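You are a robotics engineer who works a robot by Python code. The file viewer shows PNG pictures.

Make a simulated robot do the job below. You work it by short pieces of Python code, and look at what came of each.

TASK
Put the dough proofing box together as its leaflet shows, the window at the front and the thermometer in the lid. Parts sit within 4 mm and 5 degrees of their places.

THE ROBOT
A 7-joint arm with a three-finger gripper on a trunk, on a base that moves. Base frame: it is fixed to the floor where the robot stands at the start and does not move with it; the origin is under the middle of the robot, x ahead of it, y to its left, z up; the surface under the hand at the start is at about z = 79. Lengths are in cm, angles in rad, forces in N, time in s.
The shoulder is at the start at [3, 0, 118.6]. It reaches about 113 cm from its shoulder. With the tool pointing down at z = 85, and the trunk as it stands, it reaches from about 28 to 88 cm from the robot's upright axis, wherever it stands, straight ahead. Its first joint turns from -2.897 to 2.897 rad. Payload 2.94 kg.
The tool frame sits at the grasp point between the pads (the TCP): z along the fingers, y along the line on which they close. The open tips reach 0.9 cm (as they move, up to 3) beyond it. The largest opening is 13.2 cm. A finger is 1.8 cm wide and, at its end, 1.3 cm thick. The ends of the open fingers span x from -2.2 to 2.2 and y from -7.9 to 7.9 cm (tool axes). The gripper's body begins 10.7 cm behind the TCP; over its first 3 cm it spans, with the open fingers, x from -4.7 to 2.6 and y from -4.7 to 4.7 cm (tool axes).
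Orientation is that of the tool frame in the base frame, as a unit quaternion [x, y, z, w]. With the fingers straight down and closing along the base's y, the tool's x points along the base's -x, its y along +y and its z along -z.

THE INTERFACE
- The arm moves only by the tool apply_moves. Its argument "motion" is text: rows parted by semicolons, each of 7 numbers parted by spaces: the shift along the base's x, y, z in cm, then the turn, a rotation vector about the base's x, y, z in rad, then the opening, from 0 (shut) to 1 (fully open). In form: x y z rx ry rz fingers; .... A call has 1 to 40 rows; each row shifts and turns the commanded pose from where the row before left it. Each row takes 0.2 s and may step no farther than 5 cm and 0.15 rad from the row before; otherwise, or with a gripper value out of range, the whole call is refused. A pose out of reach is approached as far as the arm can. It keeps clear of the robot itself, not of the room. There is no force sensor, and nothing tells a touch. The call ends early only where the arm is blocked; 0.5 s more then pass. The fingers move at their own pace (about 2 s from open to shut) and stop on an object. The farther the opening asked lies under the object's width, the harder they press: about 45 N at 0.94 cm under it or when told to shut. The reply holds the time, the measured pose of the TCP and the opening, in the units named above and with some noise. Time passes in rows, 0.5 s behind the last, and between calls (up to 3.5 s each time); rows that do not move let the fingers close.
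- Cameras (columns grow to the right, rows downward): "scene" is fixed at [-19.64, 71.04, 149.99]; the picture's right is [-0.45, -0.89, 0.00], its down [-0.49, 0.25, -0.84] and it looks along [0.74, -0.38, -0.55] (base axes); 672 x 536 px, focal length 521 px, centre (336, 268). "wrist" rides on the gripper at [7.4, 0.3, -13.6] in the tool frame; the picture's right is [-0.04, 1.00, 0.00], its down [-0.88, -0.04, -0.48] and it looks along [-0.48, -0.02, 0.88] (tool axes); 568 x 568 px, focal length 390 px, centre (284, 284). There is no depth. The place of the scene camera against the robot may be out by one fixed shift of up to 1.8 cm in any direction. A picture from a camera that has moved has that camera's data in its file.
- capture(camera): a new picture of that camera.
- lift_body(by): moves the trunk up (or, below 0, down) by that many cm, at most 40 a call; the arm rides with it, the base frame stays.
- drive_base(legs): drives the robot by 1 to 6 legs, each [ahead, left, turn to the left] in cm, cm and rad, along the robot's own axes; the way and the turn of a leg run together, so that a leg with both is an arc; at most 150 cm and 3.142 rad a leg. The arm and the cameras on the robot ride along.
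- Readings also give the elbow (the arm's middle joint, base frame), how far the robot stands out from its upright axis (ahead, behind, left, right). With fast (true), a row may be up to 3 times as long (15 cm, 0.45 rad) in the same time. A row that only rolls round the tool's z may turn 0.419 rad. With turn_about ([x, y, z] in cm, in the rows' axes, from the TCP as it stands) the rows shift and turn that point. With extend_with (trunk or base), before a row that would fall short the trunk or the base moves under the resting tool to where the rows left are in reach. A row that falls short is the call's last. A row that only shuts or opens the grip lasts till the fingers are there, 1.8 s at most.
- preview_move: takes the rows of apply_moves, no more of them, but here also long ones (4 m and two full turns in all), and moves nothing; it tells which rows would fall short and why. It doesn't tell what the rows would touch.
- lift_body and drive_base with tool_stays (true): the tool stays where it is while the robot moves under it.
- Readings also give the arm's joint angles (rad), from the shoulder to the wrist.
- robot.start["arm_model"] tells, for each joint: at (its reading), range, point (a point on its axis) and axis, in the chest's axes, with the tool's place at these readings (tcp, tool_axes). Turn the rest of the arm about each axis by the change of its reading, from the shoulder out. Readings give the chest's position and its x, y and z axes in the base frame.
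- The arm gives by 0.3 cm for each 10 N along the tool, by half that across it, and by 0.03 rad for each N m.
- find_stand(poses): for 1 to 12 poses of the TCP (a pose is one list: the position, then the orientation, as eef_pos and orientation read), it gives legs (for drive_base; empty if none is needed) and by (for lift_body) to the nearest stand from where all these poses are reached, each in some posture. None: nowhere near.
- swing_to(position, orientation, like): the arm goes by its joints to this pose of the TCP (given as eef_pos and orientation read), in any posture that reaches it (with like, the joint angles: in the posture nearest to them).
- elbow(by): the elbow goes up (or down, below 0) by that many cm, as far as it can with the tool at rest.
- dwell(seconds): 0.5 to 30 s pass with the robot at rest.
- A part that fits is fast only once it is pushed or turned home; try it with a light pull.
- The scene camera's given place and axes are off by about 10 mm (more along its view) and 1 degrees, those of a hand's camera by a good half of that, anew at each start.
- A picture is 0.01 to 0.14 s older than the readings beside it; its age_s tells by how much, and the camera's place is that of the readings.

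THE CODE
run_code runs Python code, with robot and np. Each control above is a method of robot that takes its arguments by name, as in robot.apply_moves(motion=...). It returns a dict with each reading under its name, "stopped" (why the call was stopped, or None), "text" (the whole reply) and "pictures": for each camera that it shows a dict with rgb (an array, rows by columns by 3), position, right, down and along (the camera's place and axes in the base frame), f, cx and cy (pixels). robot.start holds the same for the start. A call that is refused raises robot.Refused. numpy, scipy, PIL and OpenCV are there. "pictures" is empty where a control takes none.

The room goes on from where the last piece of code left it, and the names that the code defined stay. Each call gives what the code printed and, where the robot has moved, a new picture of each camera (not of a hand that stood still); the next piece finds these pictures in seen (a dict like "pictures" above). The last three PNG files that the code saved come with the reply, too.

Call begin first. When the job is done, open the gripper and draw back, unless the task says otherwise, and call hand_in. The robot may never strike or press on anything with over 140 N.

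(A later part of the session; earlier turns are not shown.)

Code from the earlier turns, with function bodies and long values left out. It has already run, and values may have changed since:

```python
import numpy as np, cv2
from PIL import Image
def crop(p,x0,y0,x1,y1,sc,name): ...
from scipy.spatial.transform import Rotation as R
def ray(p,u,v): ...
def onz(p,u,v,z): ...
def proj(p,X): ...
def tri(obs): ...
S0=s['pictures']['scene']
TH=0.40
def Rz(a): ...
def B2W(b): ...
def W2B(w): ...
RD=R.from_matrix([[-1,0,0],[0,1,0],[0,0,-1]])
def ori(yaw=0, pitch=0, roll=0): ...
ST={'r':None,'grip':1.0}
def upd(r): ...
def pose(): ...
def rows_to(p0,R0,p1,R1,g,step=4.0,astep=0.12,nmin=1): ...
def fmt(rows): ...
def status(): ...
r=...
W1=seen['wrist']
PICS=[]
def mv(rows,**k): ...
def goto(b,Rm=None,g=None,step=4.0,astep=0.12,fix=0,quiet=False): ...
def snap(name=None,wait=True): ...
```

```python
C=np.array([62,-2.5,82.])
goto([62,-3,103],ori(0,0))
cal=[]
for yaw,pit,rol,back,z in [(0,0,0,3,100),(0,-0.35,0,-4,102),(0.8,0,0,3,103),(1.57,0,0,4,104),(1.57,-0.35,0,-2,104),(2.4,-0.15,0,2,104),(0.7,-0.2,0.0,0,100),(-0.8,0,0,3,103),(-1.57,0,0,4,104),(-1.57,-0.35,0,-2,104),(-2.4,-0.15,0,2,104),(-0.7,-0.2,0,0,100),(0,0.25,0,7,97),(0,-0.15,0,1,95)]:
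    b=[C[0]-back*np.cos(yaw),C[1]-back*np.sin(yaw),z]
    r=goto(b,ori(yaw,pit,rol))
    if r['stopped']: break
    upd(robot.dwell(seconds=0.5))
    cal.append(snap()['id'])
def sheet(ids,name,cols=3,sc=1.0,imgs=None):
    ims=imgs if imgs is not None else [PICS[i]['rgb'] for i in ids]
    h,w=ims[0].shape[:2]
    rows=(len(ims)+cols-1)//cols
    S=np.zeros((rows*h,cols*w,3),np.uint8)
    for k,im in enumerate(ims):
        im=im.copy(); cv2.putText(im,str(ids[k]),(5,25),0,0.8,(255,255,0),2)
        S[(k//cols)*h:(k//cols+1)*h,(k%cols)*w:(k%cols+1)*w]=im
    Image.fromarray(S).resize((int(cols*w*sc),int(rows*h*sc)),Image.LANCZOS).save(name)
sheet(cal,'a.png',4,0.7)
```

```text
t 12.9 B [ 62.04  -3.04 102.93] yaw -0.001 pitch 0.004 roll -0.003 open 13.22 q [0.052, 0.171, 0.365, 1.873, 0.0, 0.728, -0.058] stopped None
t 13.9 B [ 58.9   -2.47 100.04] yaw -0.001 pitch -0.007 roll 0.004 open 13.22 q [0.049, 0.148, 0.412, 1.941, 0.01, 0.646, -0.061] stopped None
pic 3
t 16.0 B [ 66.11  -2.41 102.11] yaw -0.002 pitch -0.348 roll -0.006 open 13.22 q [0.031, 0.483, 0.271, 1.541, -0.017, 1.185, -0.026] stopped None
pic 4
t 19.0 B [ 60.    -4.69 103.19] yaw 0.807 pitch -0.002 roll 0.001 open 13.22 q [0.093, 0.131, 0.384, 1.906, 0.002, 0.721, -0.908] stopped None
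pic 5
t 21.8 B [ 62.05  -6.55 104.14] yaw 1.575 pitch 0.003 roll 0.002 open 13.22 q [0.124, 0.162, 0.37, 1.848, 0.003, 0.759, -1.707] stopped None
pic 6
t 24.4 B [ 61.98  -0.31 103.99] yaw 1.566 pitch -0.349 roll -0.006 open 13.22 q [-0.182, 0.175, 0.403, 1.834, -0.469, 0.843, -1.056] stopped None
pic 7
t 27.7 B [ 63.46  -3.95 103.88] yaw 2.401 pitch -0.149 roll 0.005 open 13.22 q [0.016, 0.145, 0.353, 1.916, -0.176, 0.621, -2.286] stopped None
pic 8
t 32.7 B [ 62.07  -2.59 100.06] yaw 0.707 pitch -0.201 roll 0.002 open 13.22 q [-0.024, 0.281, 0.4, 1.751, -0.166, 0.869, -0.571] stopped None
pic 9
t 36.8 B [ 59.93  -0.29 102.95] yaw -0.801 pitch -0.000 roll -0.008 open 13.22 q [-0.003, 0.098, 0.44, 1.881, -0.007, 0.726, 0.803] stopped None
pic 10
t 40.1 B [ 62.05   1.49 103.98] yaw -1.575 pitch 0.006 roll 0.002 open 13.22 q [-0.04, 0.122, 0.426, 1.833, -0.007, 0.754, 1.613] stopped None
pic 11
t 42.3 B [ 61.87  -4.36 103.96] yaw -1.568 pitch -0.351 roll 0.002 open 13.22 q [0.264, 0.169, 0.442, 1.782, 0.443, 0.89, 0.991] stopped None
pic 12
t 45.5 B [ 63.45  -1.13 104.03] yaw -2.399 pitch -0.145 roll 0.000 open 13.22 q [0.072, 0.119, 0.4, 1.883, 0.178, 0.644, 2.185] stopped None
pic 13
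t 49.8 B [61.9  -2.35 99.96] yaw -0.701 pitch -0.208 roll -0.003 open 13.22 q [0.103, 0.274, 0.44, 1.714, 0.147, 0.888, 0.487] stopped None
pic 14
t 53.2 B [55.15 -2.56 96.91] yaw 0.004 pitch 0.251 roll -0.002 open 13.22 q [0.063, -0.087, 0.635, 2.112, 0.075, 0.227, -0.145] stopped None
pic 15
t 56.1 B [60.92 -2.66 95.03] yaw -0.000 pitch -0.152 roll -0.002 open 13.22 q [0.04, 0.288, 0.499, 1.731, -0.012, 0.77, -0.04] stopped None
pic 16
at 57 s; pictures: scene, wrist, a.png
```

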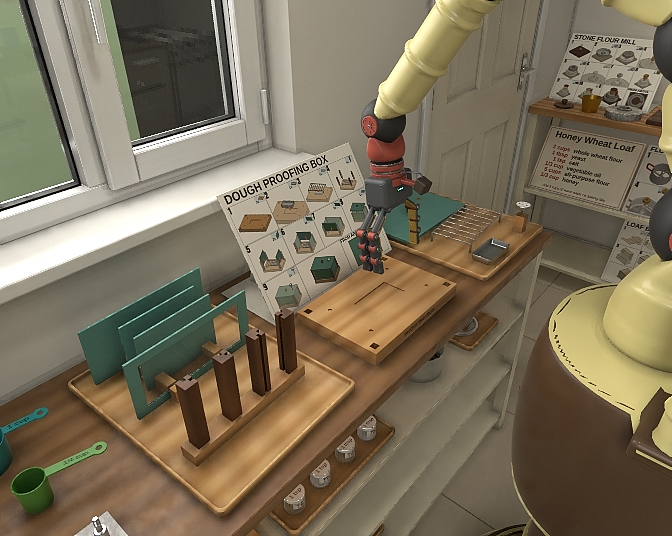

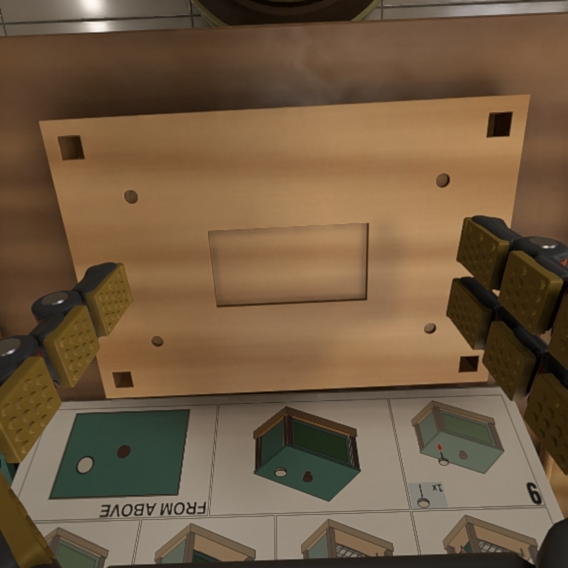

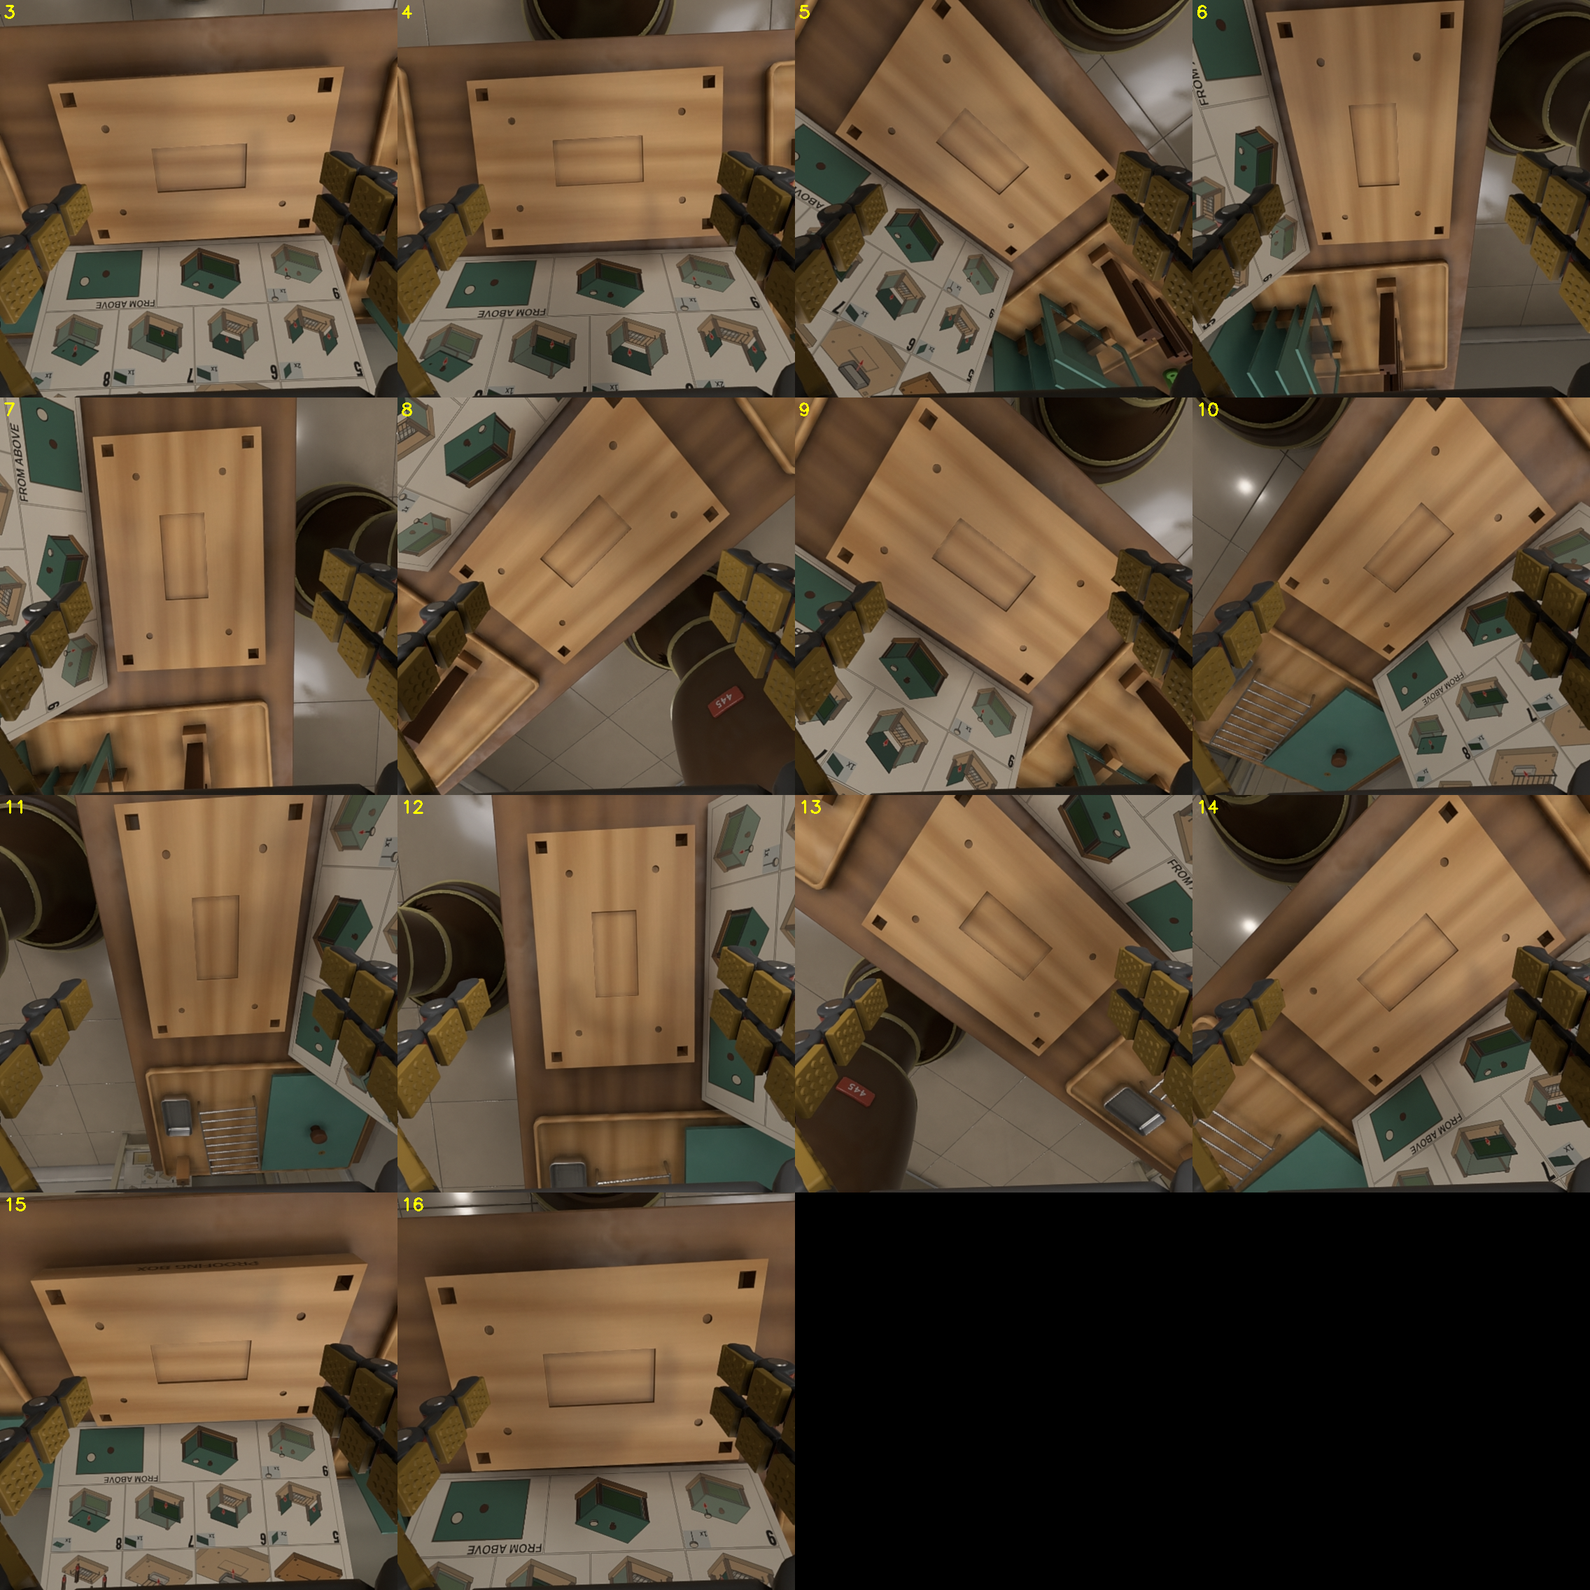

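```python
from scipy.optimize import least_squares
from scipy import ndimage as ndi
def camR(p):
    M=np.stack([p['right'],p['down'],p['along']],1); U,_,Vt=np.linalg.svd(M); return U@Vt
CAL=np.zeros(10)  # t(3), r(3), df, dcx, dcy, k1
def cam(p,c=None):
    c=CAL if c is None else c
    M=camR(p)
    return np.array(p['position'])+M@c[:3], M@R.from_rotvec(c[3:6]).as_matrix(), p['f']+c[6], p['cx']+c[7], p['cy']+c[8], c[9]
def projW(p,X,c=None):
    o,M,f,cx,cy,k=cam(p,c); d=(np.asarray(X,float)-o)@M
    x=d[...,:2]/d[...,2:]; x=x*(1+k*(x**2).sum(-1,keepdims=True))
    return x*f+[cx,cy]
def rayW(p,u,v,c=None):
    o,M,f,cx,cy,k=cam(p,c); xd=np.array([(u-cx)/f,(v-cy)/f]); x=xd.copy()
    for _ in range(8): x=xd/(1+k*(x@x))
    d=M@np.array([x[0],x[1],1]); return o,d/np.linalg.norm(d)
def PB(p,b): return projW(p,B2W(b))
def onzB(p,u,v,z):
    o,d=rayW(p,u,v); return W2B(o+d*(z-o[2])/d[2])
def triB(obs):
    A=np.zeros((3,3));b=np.zeros(3)
    obs=[(PICS[p] if isinstance(p,int) else p,u,v) for p,u,v in obs]
    for p,u,v in obs:
        o,d=rayW(p,u,v);M=np.eye(3)-np.outer(d,d);A+=M;b+=M@o
    X=np.linalg.solve(A,b)
    return W2B(X),np.round([projW(p,X)-[u,v] for p,u,v in obs],1).tolist()
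p=PICS[16]
init=[(71,147),(499,124),(468,364),(123,379),(131,197),(443,180),(430,328),(157,341)]
H0=np.array([onz(p,u,v,82.0) for u,v in init]); print(W2B(H0))
def blob(p,uv,rad,big):
    g=p['rgb'].astype(float)[...,0]
    u,v=int(round(uv[0])),int(round(uv[1])); w=rad
    if u<8 or v<8 or u>559 or v>559: return None
    x0,y0=max(0,u-w),max(0,v-w); sub=g[y0:v+w+1,x0:u+w+1]
    up=4; sub=cv2.resize(sub,None,fx=up,fy=up,interpolation=cv2.INTER_CUBIC)
    bg=np.percentile(sub,65)
    m=ndi.binary_fill_holes(sub<bg*(0.78 if big else 0.84))
    lab,n=ndi.label(m); best=None
    for i in range(1,n+1):
        ys,xs=np.nonzero(lab==i)
        if len(xs)<up*up*(60 if big else 20): continue
        if xs.min()==0 or ys.min()==0 or xs.max()==sub.shape[1]-1 or ys.max()==sub.shape[0]-1: continue
        hull=cv2.convexHull(np.stack([xs,ys],1).astype(np.float32)); mm=cv2.moments(hull)
        c=np.array([mm['m10']/mm['m00'],mm['m01']/mm['m00']]); c=(c+0.5)/up+[x0,y0]
        d=np.linalg.norm(c-uv)
        if best is None or d<best[0]: best=(d,c,(hull[:,0]+0.5)/up+[x0,y0])
    return best
def detect(H,ids):
    obs=[]
    for i in ids:
        for j in range(8):
            uv=projW(PICS[i],H[j]); b=blob(PICS[i],uv,26 if j<4 else 22,j<4)
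            if b is not None and b[0]<16: obs.append((i,j,b[1],b[2]))
    return obs
def ba(obs,H,free):
    def f(x):
        c=np.zeros(10); c[free]=x[:len(free)]; HH=x[len(free):].reshape(-1,3)
        return np.concatenate([projW(PICS[o[0]],HH[o[1]],c)-o[2] for o in obs])
    r=least_squares(f,np.r_[CAL[free],H.ravel()],loss='soft_l1',f_scale=0.7)
    c=np.zeros(10); c[free]=r.x[:len(free)]
    return c,r.x[len(free):].reshape(-1,3),r.fun.reshape(-1,2),r
H=H0.copy()
for it in range(3):
    obs=detect(H,cal+[2]); CAL,H,res,rr=ba(obs,H,[0,1,2,3,4,5])
    print(len(obs),np.round(CAL,4).tolist(),np.sqrt((res**2).mean()),np.median(abs(res)))
print(W2B(H))
for fr in ([0,1,2,3,4,5,6],[0,1,2,3,4,5,6,9],list(range(10))):
    c,H2,res2,rr=ba(obs,H,fr); print(np.round(c,4).tolist(),np.sqrt((res2**2).mean()),np.median(abs(res2)),H2[:,2].mean())
for i in cal: print(i,np.array([res[k] for k,o in enumerate(obs) if o[0]==i]).round(1).tolist())
```

```text
[[ 55.42 -16.61  82.  ]
 [ 55.15  11.61  82.  ]
 [ 73.04  11.73  82.  ]
 [ 73.49 -16.38  82.  ]
 [ 58.85 -13.16  82.  ]
 [ 58.55   8.34  82.  ]
 [ 69.72   8.41  82.  ]
 [ 70.09 -13.04  82.  ]]
106 [-0.3289, 0.0607, 0.3818, -0.0002, 0.0102, -0.0028, 0.0, 0.0, 0.0, 0.0] 0.617807971008603 0.34479595587112044
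106 [-0.3291, 0.0601, 0.3821, -0.0002, 0.0103, -0.0028, 0.0, 0.0, 0.0, 0.0] 0.618753832311379 0.34406633731100555
106 [-0.3291, 0.0602, 0.3821, -0.0002, 0.0103, -0.0028, 0.0, 0.0, 0.0, 0.0] 0.6187933700774668 0.34385418752511043
[[ 55.76 -16.28  82.35]
 [ 55.28  11.36  82.33]
 [ 72.93  11.64  82.29]
 [ 73.38 -15.99  82.29]
 [ 59.   -12.88  82.43]
 [ 58.65   8.1   82.35]
 [ 69.66   8.28  82.33]
 [ 70.   -12.7   82.4 ]]
[-0.3311, 0.0672, 0.4262, -0.0, 0.0103, -0.0028, -0.794, 0.0, 0.0, 0.0] 0.6188072232585043 0.34764950396989036 82.34763758675683
[-0.326, 0.1063, 0.1087, 0.0013, 0.0099, -0.0019, 1.8933, 0.0, 0.0, 0.0138] 0.6103688367757718 0.3446236448566111 82.35128389414274
[-0.2758, 0.1149, 0.27, -0.0064, 0.0122, -0.0043, 1.0085, 1.3187, 3.2578, -0.0008] 0.5943542198720225 0.38405689782563 82.34918433992513
3 [[-0.1, -0.4], [-0.5, 0.0], [-0.4, 0.1], [-0.3, -0.5], [-0.3, -0.5], [-0.6, -0.1], [-0.5, -0.0], [-0.3, -0.4]]
4 [[-0.7, -0.1], [-0.8, -0.1], [-0.8, -0.2], [-0.7, -0.3], [-1.0, -0.1], [-1.0, -0.3], [-0.6, -0.6]]
5 [[0.1, -0.5], [-0.0, -0.6], [0.1, -0.7], [-0.5, -0.4], [-0.1, -0.7], [-0.1, -0.6], [0.1, -0.6]]
6 [[0.4, 0.4], [0.3, 0.6], [0.4, -0.2], [1.2, 0.4], [0.6, 0.5], [0.3, 0.4], [0.3, -0.2], [1.1, 0.6]]
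7 [[-1.7, -0.6], [-1.1, 0.3], [-1.6, 0.2], [-2.0, -0.1], [-1.7, -0.2], [-1.3, 0.1], [-1.5, -0.0], [-1.7, -0.1]]
8 [[0.1, -0.8], [-0.2, -0.8], [0.3, -1.2], [0.0, -0.7], [-0.1, -0.9], [0.2, -1.3], [-0.0, -0.4]]
9 [[0.6, 0.1], [1.1, 0.8], [0.8, 0.6], [0.8, 0.3], [1.3, 0.4], [1.0, 0.5], [0.9, 0.4]]
10 [[0.6, -0.2], [-0.4, 0.1], [0.3, -0.2], [0.3, -0.2], [-0.3, 0.3], [-0.4, 0.1], [-0.0, -0.2]]
11 [[-0.0, 0.6], [-0.3, 0.1], [-0.1, -0.2], [0.4, 0.5], [0.0, 0.6], [-0.3, 0.1], [-0.3, -0.0], [0.1, 0.5]]
12 [[-0.3, 0.9], [-0.2, 0.9], [-0.4, 0.9], [0.2, 0.9], [-0.4, 0.7], [-0.3, 0.9], [-0.5, 1.0], [-0.3, 0.7]]
13 [[0.1, -0.1], [-0.3, -0.8], [0.0, -0.2], [-0.3, -0.8], [-0.4, -0.8], [-0.1, -0.7]]
14 [[0.1, 0.1], [0.4, 0.1], [0.3, -0.1], [0.1, -0.0], [0.1, -0.1], [0.3, -0.0]]
15 [[1.9, -0.1], [0.1, 0.1], [0.5, -0.2], [1.1, -0.7], [1.3, 0.2], [0.3, -0.0], [0.4, -0.2], [1.2, -0.4]]
16 [[0.1, 0.0], [1.4, -0.2], [1.1, 0.9], [0.2, 0.3], [0.2, 0.0], [1.1, 0.1], [1.0, 0.6], [0.1, 0.3]]
at 57 s; pictures: none, as the robot has not moved
```

```python
HW=H.copy()
Hb=W2B(HW)
a=[np.arctan2(-(Hb[1,0]-Hb[0,0]),Hb[1,1]-Hb[0,1]),np.arctan2(-(Hb[2,0]-Hb[3,0]),Hb[2,1]-Hb[3,1]),np.arctan2(Hb[2,1]-Hb[1,1],Hb[2,0]-Hb[1,0]),np.arctan2(Hb[3,1]-Hb[0,1],Hb[3,0]-Hb[0,0])]
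print(np.round(a,4).tolist())
TH=0.4165; Hb=W2B(HW); print(Hb, Hb[:4].mean(0),Hb[4:].mean(0))
def ortho(p,x0,x1,y0,y1,z,ppc=30,grid=1.0,name=None,gain=1.0,marks=None):
    # image: up = +x (bench), left = +y
    xs=x1-(np.arange(int((x1-x0)*ppc))+0.5)/ppc; ys=y1-(np.arange(int((y1-y0)*ppc))+0.5)/ppc
    X,Y=np.meshgrid(xs,ys,indexing='ij'); P=np.stack([X,Y,np.full_like(X,z)],-1)
    uv=projW(p,B2W(P.reshape(-1,3))).reshape(X.shape+(2,)).astype(np.float32)-0.5
    im=cv2.remap(p['rgb'],uv[...,0],uv[...,1],cv2.INTER_CUBIC)
    im=np.clip(im.astype(float)*gain,0,255).astype(np.uint8)
    if grid:
        ov=im.copy()
        for x in np.arange(np.ceil(x0/grid)*grid,x1,grid):
            r=int(round((x1-x)*ppc-0.5)); cv2.line(ov,(0,r),(im.shape[1],r),(0,255,255),1)
        for y in np.arange(np.ceil(y0/grid)*grid,y1,grid):
            c=int(round((y1-y)*ppc-0.5)); cv2.line(ov,(c,0),(c,im.shape[0]),(0,255,255),1)
        im=cv2.addWeighted(ov,0.3,im,0.7,0)
        for x in np.arange(np.ceil(x0/grid)*grid,x1,grid):
            cv2.putText(im,'%g'%round(x,2),(2,int((x1-x)*ppc)+4),0,0.4,(255,255,0),1)
        for y in np.arange(np.ceil(y0/grid)*grid,y1,grid):
            cv2.putText(im,'%g'%round(y,2),(int((y1-y)*ppc)-10,im.shape[0]-4),0,0.4,(255,255,0),1)
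    if marks is not None:
        for poly in marks:
            pts=np.array([[(y1-q[1])*ppc-0.5,(x1-q[0])*ppc-0.5] for q in poly])
            cv2.polylines(im,[(pts*16).astype(np.int32)],True,(255,0,0),1,cv2.LINE_AA,4)
    if name: Image.fromarray(im).save(name)
    return im
goto([60,-3,106],ori(0,0))
ids=[]
for b,yaw,pit in [([60,-40,108],0,-0.2),([54,-36,98],0,-0.2),([58,-47,100],0,-0.25),([76,-42,104],0,-0.25),([58,-36,100],-1.57,-0.15)]:
    r=goto(b,ori(yaw,pit))
    if r['stopped']: break
    ids.append(snap()['id'])
sheet(ids,'a.png',3,1.0)
```

```text
[0.0172, 0.0163, 0.016, 0.0161]
[[ 55.48 -17.19  82.35]
 [ 55.46  10.45  82.33]
 [ 73.11  10.44  82.29]
 [ 73.1  -17.2   82.29]
 [ 58.78 -13.85  82.43]
 [ 58.78   7.14  82.35]
 [ 69.79   7.13  82.33]
 [ 69.78 -13.85  82.4 ]] [64.29 -3.38 82.31] [64.28 -3.36 82.38]
t 58.8 B [ 59.9   -3.05 105.88] yaw -0.002 pitch -0.002 roll -0.002 open 13.22 q [0.035, 0.04, 0.443, 1.857, 0.002, 0.799, -0.059] stopped None
t 61.4 B [ 59.92 -39.73 108.23] yaw 0.004 pitch -0.196 roll 0.013 open 13.22 q [0.623, 0.45, 0.293, 1.36, -0.115, 1.197, -0.599] stopped None
pic 17
t 63.7 B [ 54.2  -35.7   97.91] yaw 0.005 pitch -0.207 roll 0.001 open 13.22 q [0.618, 0.379, 0.438, 1.564, -0.15, 0.925, -0.543] stopped None
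pic 18
t 65.6 B [ 57.96 -46.95 100.11] yaw -0.003 pitch -0.244 roll -0.002 open 13.22 q [0.705, 0.618, 0.312, 1.25, -0.176, 1.147, -0.641] stopped None
pic 19
t 67.6 B [ 76.15 -42.19 104.01] yaw -0.001 pitch -0.254 roll -0.002 open 13.22 q [0.513, 0.991, 0.091, 0.759, -0.127, 1.513, -0.513] stopped None
pic 20
t 71.3 B [ 57.91 -35.94 100.05] yaw -1.573 pitch -0.147 roll -0.005 open 13.22 q [0.689, 0.372, 0.435, 1.513, 0.138, 0.922, 0.771] stopped None
pic 21
at 72 s; pictures: scene, wrist, a.png
```

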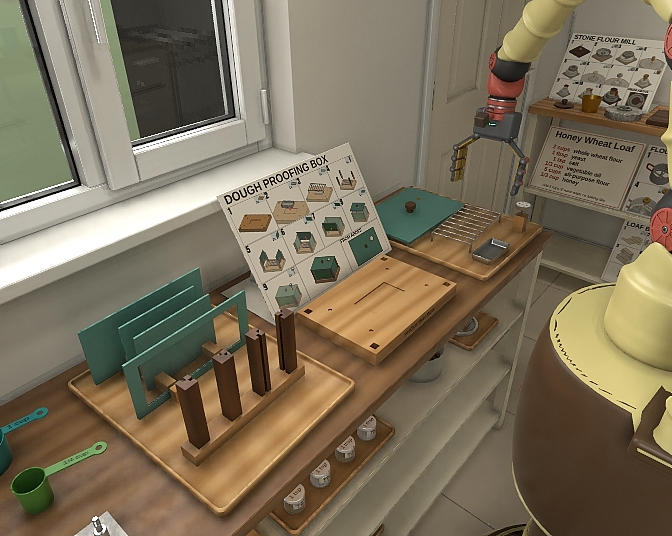

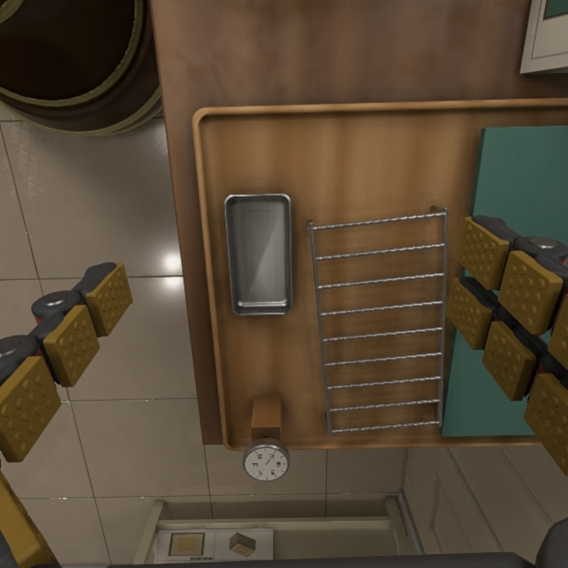

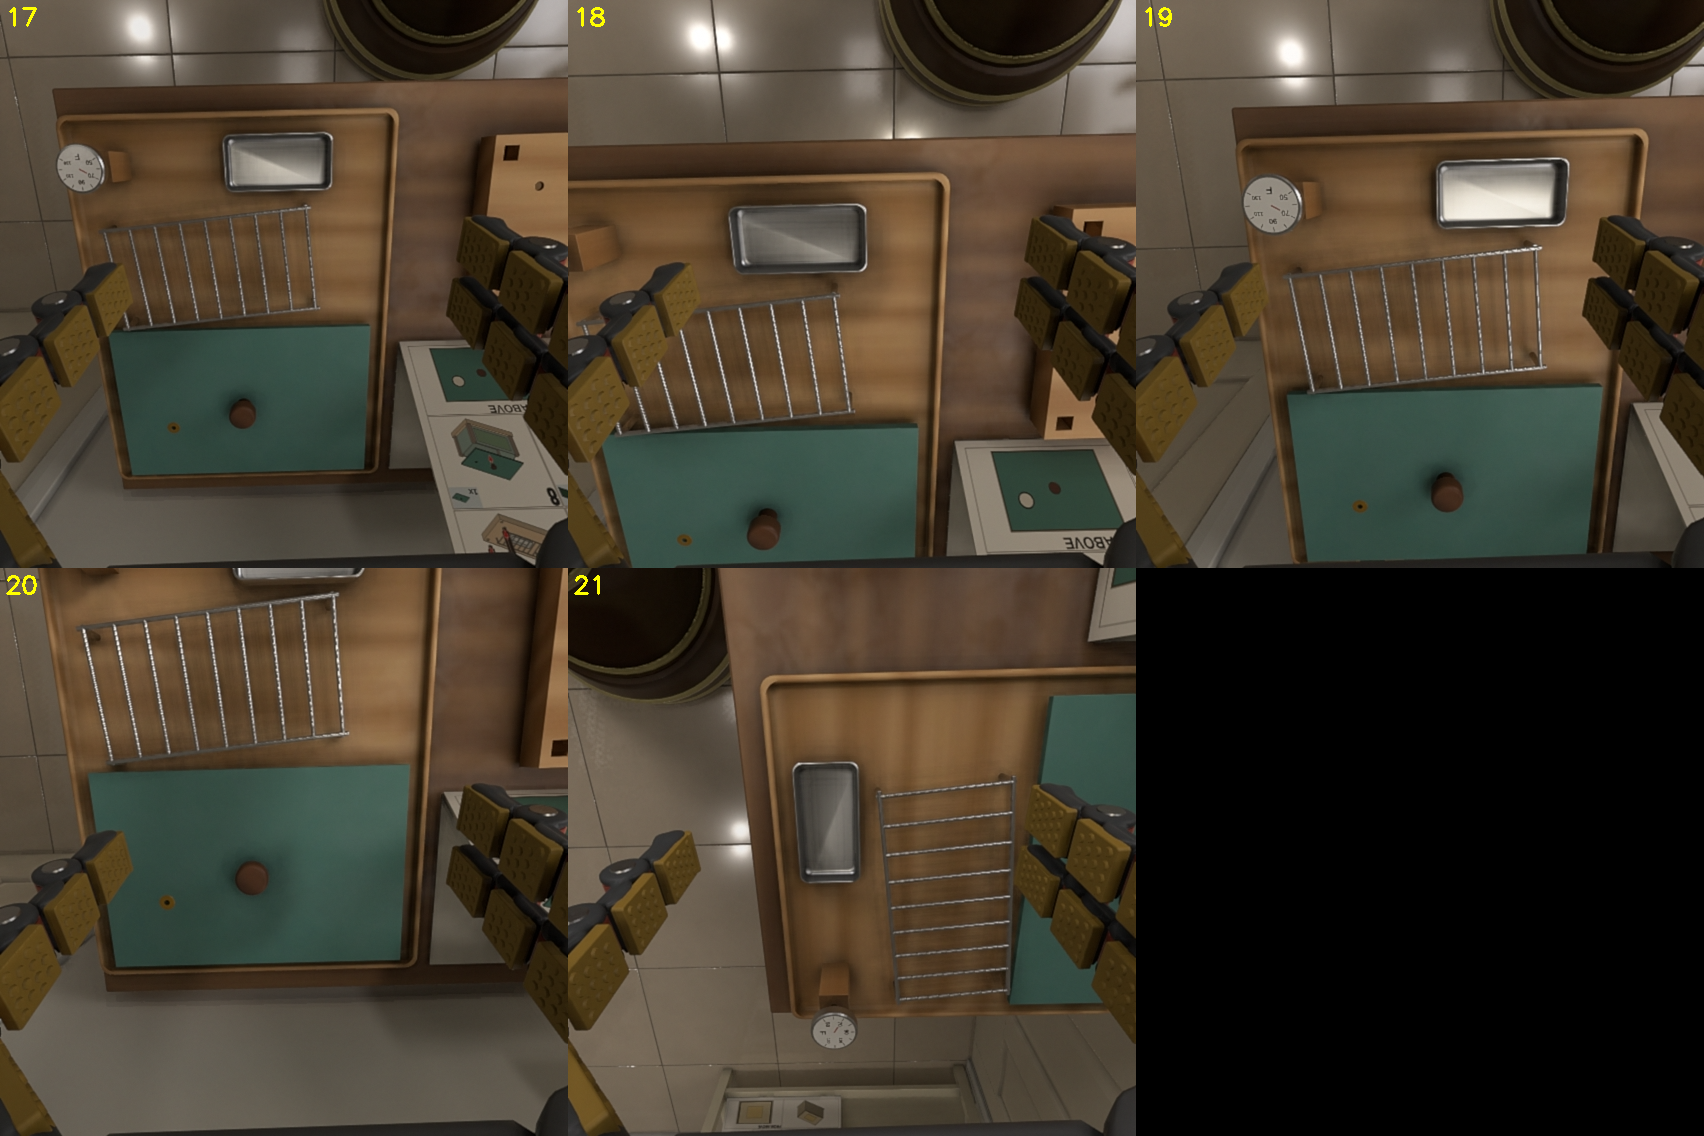

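```python
print('rack NL',triB([(17,308,208),(18,836-568,295),(19,1537-1136,248),(20,335,595-568),(21,311,228)]))
print('rack FL',triB([(17,316,308),(18,851-568,411),(19,1542-1136,367),(20,345,734-568),(21,445,213)]))
print('rack NR',triB([(17,107,231),(19,1290-1136,277),(20,84,628-568),(21,331,431)]))
print('rack FR',triB([(18,620-568,433),(19,1313-1136,391),(20,113,762-568),(21,440,423)]))
print('dial',triB([(17,80,168),(19,1271-1136,205),(21,266,463)]))
print('knob',triB([(17,243,415),(18,763-568,534),(19,1447-1136,496),(20,252,880-568)]))
print('hole',triB([(17,174,427),(18,685-568,540),(19,1360-1136,506),(20,167,903-568)]))
print('lid NL',triB([(17,370,326),(18,918-568,428),(19,1602-1136,386),(20,410,765-568),(21,483,127)]))
print('lid NR',triB([(19,1288-1136,395),(20,89,772-568),(21,442,436)]))
print('pan c',triB([(17,278,162),(18,798-568,239),(19,1502-1136,193),(21,260,255)]))
ims=[ortho(PICS[i],49,61,-46,-31,81.8,50) for i in (17,18,19,21)]
sheet([17,18,19,21],'a.png',2,1.0,ims)
ortho(PICS[16],57,72,-13,6,82.33,60,name='b.png')
```

```text
rack NL (array([ 59.87, -37.31,  82.54]), [[-1.1, -0.2], [-1.5, 0.7], [-0.5, 1.0], [1.1, -0.8], [-1.0, -2.3]])
rack FL (array([ 70.79, -36.5 ,  82.48]), [[-0.0, 0.1], [-1.4, 0.2], [-1.0, 1.0], [0.8, -0.9], [-0.3, -2.0]])
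rack NR (array([ 61.57, -58.19,  82.45]), [[-2.1, 0.7], [0.2, 1.0], [2.1, 0.2], [-1.5, -0.5]])
rack FR (array([ 72.47, -57.53,  82.38]), [[-0.0, 0.8], [-1.1, 1.1], [0.1, -0.5], [-1.2, -1.3]])
dial (array([ 55.32, -57.12,  87.49]), [[-0.3, 0.8], [0.1, 1.2], [-1.7, -0.4]])
knob (array([ 83.88, -45.41,  83.06]), [[-0.7, 0.9], [0.4, -0.7], [-0.8, 0.4], [1.3, -0.8]])
hole (array([ 86.71, -54.43,  81.03]), [[-0.4, 0.6], [-0.4, -0.8], [-0.6, 0.6], [1.6, -0.5]])
lid NL (array([ 73.76, -30.17,  81.04]), [[-0.2, -0.2], [-0.6, -1.0], [-0.6, 1.1], [0.7, -0.8], [1.1, -0.9]])
lid NR (array([ 73.36, -60.27,  81.33]), [[-0.7, 0.9], [1.1, 0.2], [-0.9, 0.1]])
pan c (array([ 55.36, -40.05,  81.21]), [[0.3, 0.4], [0.7, 0.0], [-0.8, 1.6], [-1.9, 0.3]])
at 72 s; pictures: a.png, b.png
```

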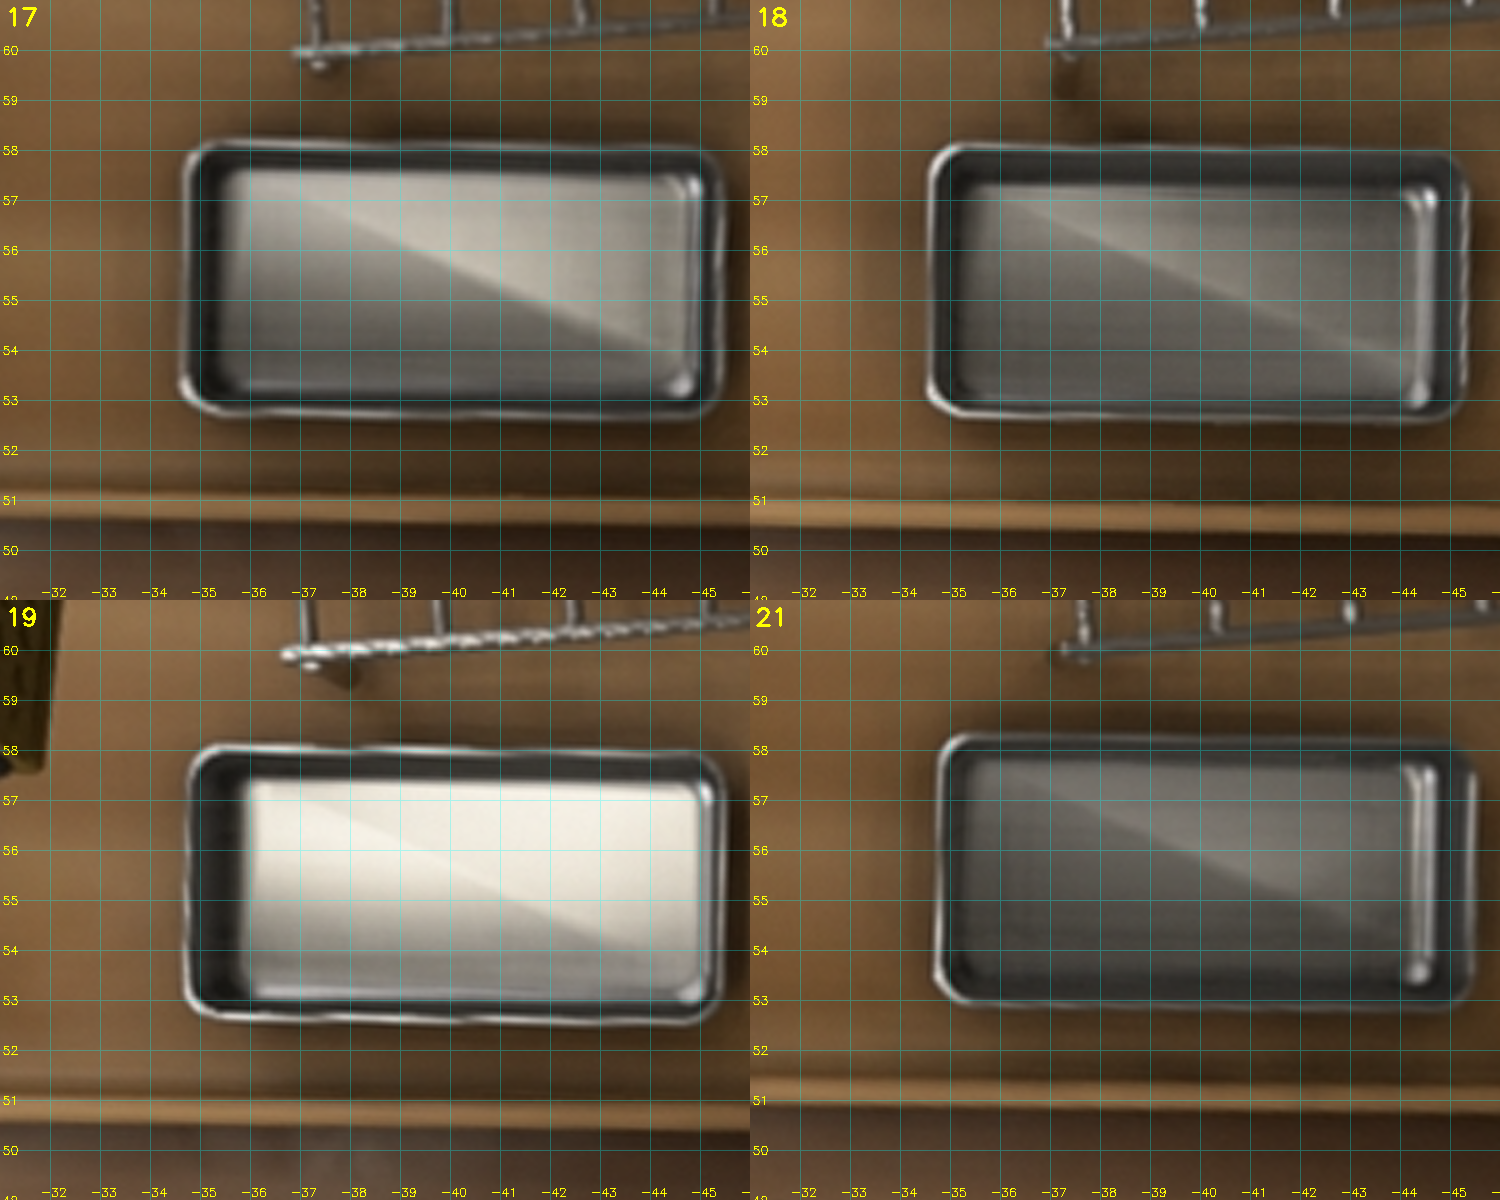

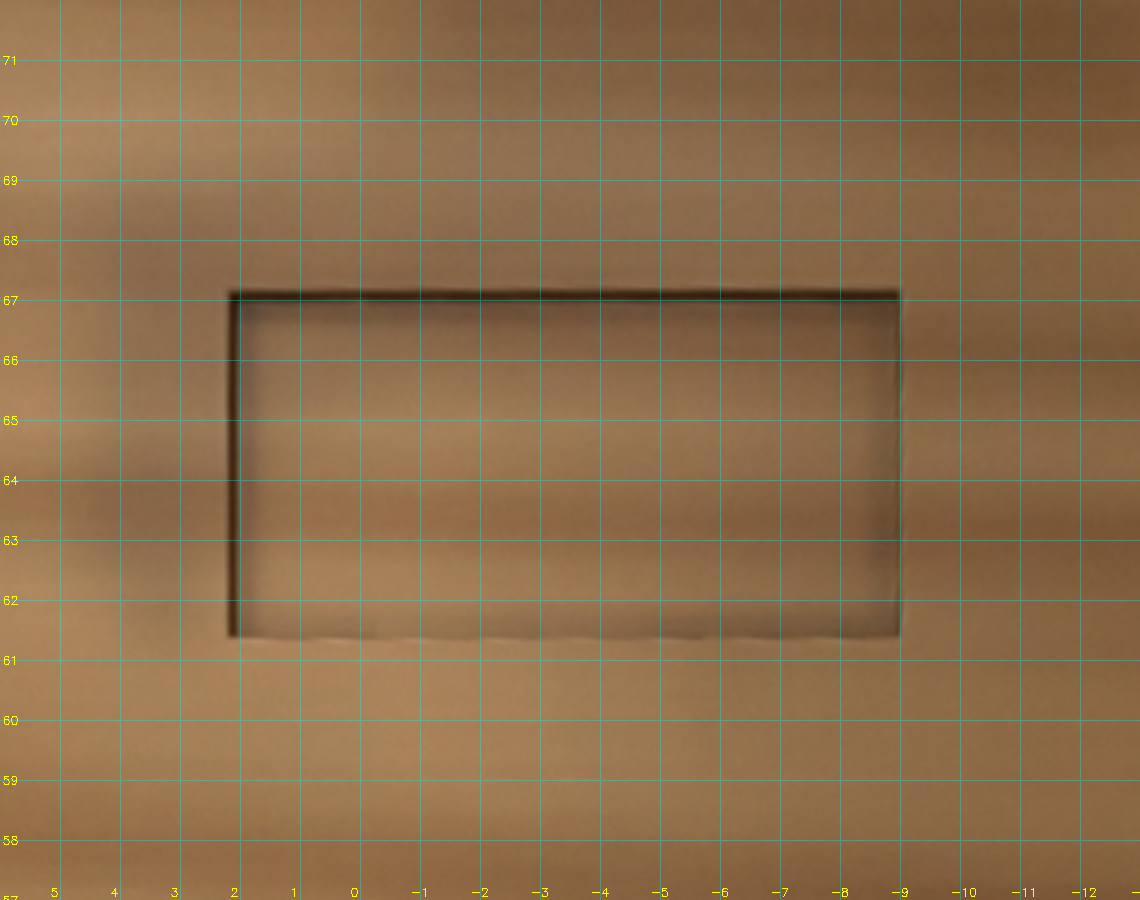

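```python
goto([58,-30,108],ori(0,-0.1))
goto([60,20,110],ori(0,-0.1))
ids=[]
for b,yaw,pit in [([58,38,108],0,-0.15),([58,31,103],0,-0.3),([58,42,103],0,-0.3),([76,38,110],0,-0.25),([76,30,106],1.57,-0.1),([60,27,106],1.57,-0.1)]:
    r=goto(b,ori(yaw,pit))
    if r['stopped']: break
    ids.append(snap()['id'])
sheet(ids,'a.png',3,1.0)
```

```text
t 75.1 B [ 58.06 -30.06 108.13] yaw -0.001 pitch -0.099 roll 0.005 open 13.22 q [0.531, 0.209, 0.407, 1.592, -0.054, 1.018, -0.522] stopped None
t 78.2 B [ 59.81  20.17 109.82] yaw -0.005 pitch -0.099 roll 0.004 open 13.22 q [-0.405, 0.127, 0.419, 1.655, 0.047, 1.03, 0.36] stopped None
t 80.5 B [ 58.18  37.99 107.92] yaw 0.003 pitch -0.153 roll -0.006 open 13.22 q [-0.674, 0.349, 0.368, 1.422, 0.099, 1.122, 0.599] stopped None
pic 22
t 82.5 B [ 57.98  30.93 103.13] yaw 0.004 pitch -0.303 roll 0.003 open 13.22 q [-0.545, 0.379, 0.414, 1.466, 0.166, 1.148, 0.429] stopped None
pic 23
t 84.7 B [ 57.92  41.86 102.83] yaw -0.001 pitch -0.300 roll -0.002 open 13.22 q [-0.688, 0.529, 0.353, 1.288, 0.194, 1.211, 0.574] stopped None
pic 24
t 87.7 B [ 76.16  37.95 110.09] yaw 0.000 pitch -0.245 roll 0.005 open 13.22 q [-0.517, 0.873, 0.117, 0.801, 0.12, 1.56, 0.478] stopped None
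pic 25
t 91.5 B [ 76.03  30.09 106.16] yaw 1.574 pitch -0.101 roll 0.001 open 13.22 q [-0.499, 0.588, 0.304, 1.141, -0.098, 1.152, -1.054] stopped None
pic 26
t 94.1 B [ 59.79  27.12 105.97] yaw 1.571 pitch -0.102 roll 0.003 open 13.22 q [-0.583, 0.199, 0.464, 1.599, -0.105, 0.932, -0.944] stopped None
pic 27
at 95 s; pictures: scene, wrist, a.png
```

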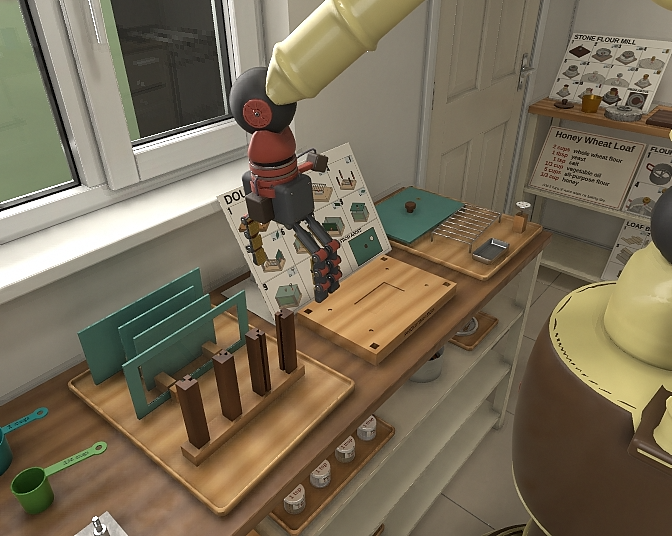

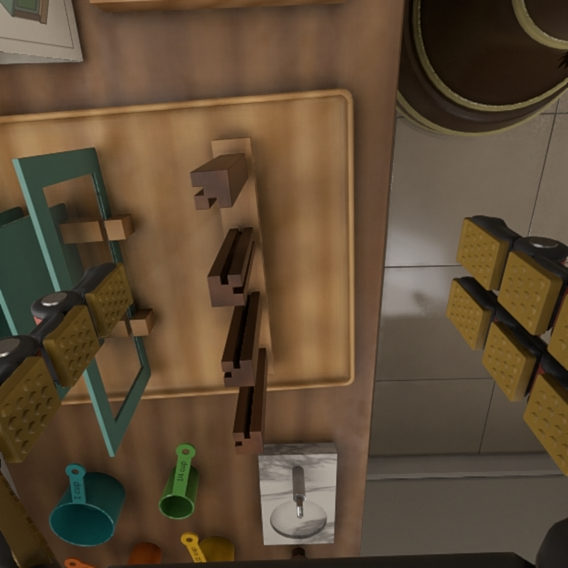

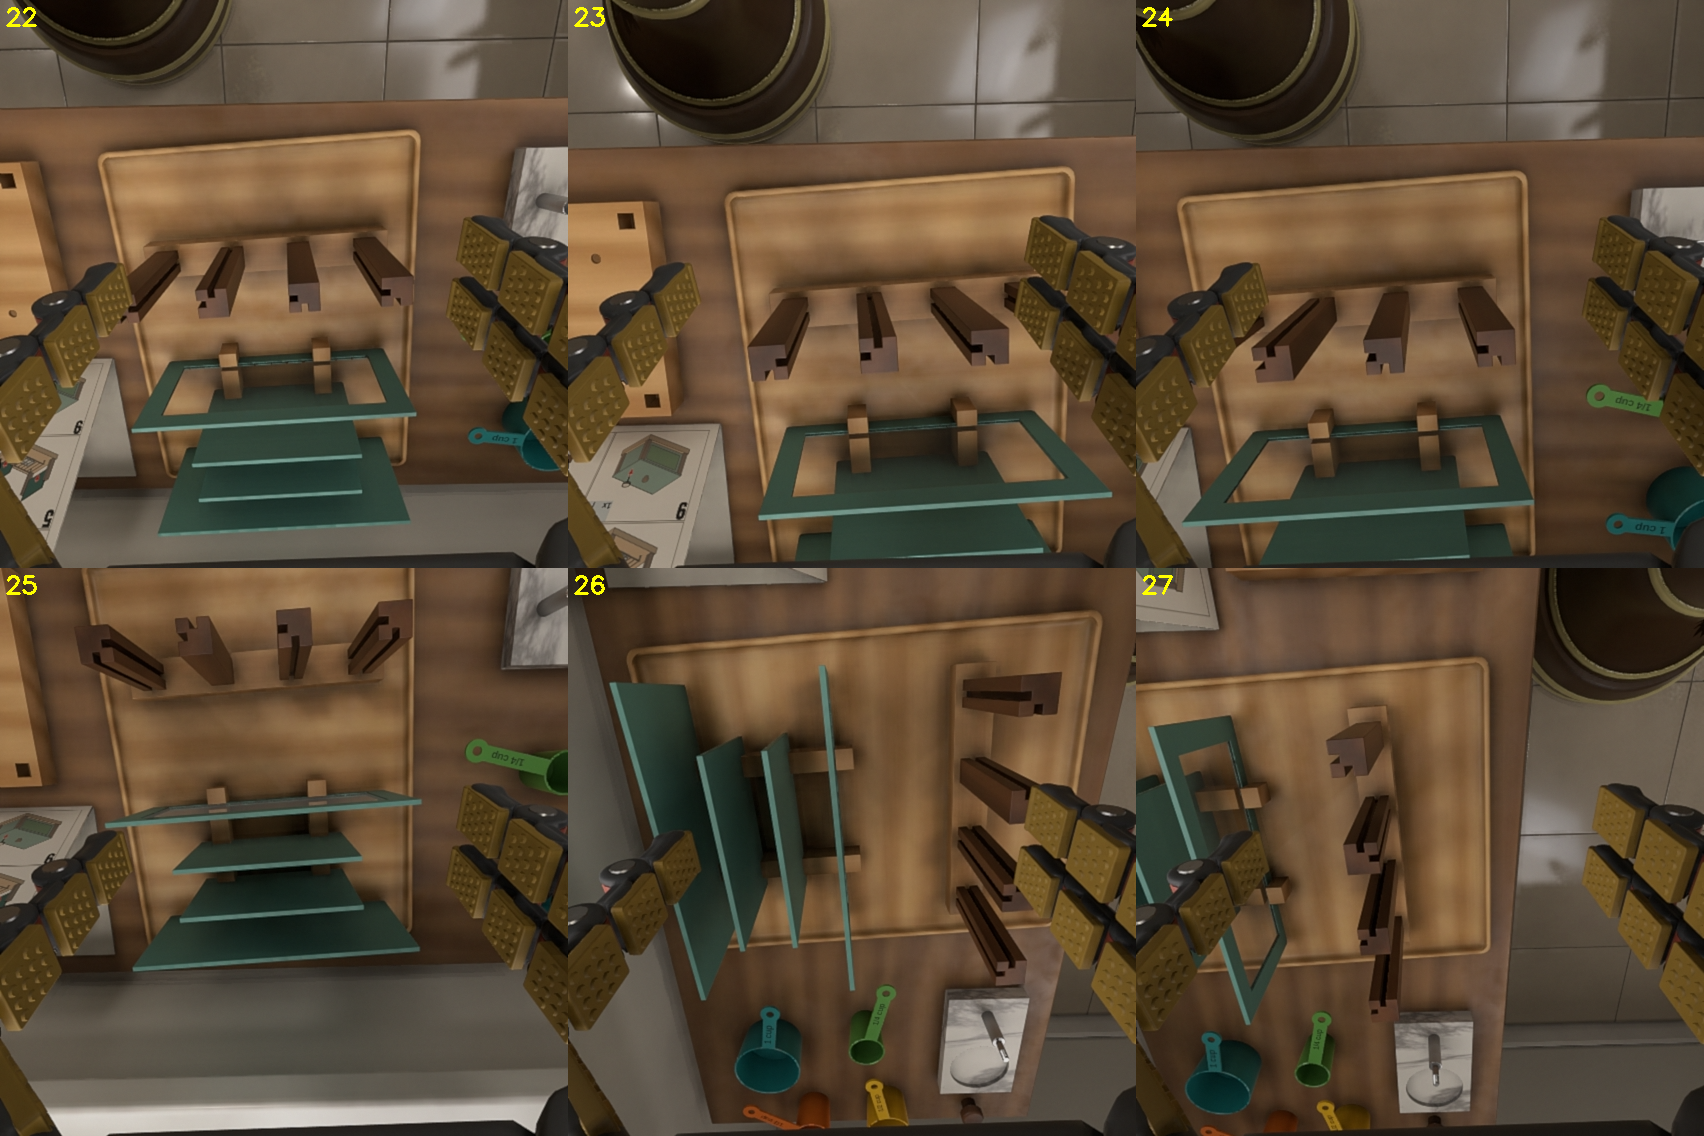

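```python
print('post2 top c',triB([(22,212,303),(23,879-568,357),(24,1278-1136,364),(25,192,631-568),(27,1366-1136,858-568)]))
print('post3 top c',triB([(22,305,297),(23,989-568,346),(24,1385-1136,355),(25,294,624-568)]))
print('win R',triB([(22,133,430),(23,759-568,517),(24,1184-1136,525),(25,107,826-568),(26,822-568,668-568),(27,1152-1136,729-568)]))
print('win L',triB([(22,416,413),(23,1111-568,495),(24,1533-1136,502),(25,421,802-568),(26,852-568,989-568),(27,1249-1136,1023-568)]))
print('s1 R',triB([(22,192,464),(25,173,871-568),(26,764-568,751-568)]))
print('s1 L',triB([(22,362,455),(25,361,858-568),(26,795-568,947-568)]))
print('s2 R',triB([(22,199,500),(25,180,919-568),(26,700-568,758-568)]))
print('s2 L',triB([(22,362,491),(25,363,907-568),(26,743-568,950-568)]))
print('bk R',triB([(22,159,534),(25,134,969-568),(26,613-568,683-568)]))
print('bk L',triB([(22,410,520),(25,420,949-568),(26,703-568,999-568)]))
print('win botR',triB([(22,166,361),(23,788-568,428),(27,1231-1136,716-568)]))
print('win botL',triB([(22,384,349),(23,1033-568,410),(24,1499-1136,415)]))
ims=[ortho(PICS[i],58,69,22,51,94.9,45,gain=1.6) for i in (23,24,25)]
sheet([23,24,25],'a.png',1,1.0,ims)
```

```text
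post2 top c (array([64.1 , 32.24, 95.03]), [[-0.0, -0.1], [0.8, -3.4], [-7.1, -3.6], [3.8, 1.9], [-5.2, 2.2]])
post3 top c (array([63.87, 39.16, 95.01]), [[-1.4, 0.2], [2.4, 0.3], [-2.4, -1.8], [1.7, 1.5]])
win R (array([77.71, 23.12, 92.6 ]), [[0.1, 0.8], [1.2, 0.2], [-1.4, -2.3], [1.5, -0.9], [-0.1, -0.4], [-3.1, -1.1]])
win L (array([76.69, 49.34, 92.51]), [[-0.4, 0.7], [0.1, -1.2], [0.2, -1.8], [0.4, -0.3], [0.8, 0.6], [-2.6, -0.2]])
s1 R (array([82.  , 28.12, 92.46]), [[-0.0, 0.5], [0.7, 0.4], [0.9, -0.9]])
s1 L (array([81.41, 44.52, 92.44]), [[-0.8, 0.3], [1.4, 0.2], [0.5, -0.6]])
s2 R (array([86.4 , 28.37, 92.7 ]), [[-0.2, 0.7], [1.0, 0.2], [1.0, -1.2]])
s2 L (array([85.93, 44.7 , 92.43]), [[-0.5, 0.0], [0.7, -0.1], [0.0, -0.1]])
bk R (array([91.36, 23.49, 92.36]), [[-0.6, 0.5], [1.0, -0.3], [0.1, -0.4]])
bk L (array([90.37, 50.01, 92.23]), [[0.7, 0.8], [-0.1, 0.0], [0.5, -0.9]])
win botR (array([77.2 , 23.15, 81.19]), [[1.3, 1.0], [-2.4, -0.8], [0.7, 1.0]])
win botL (array([77.01, 49.35, 79.85]), [[-1.1, -0.1], [0.5, 0.7], [0.9, -0.6]])
at 95 s; pictures: a.png
```

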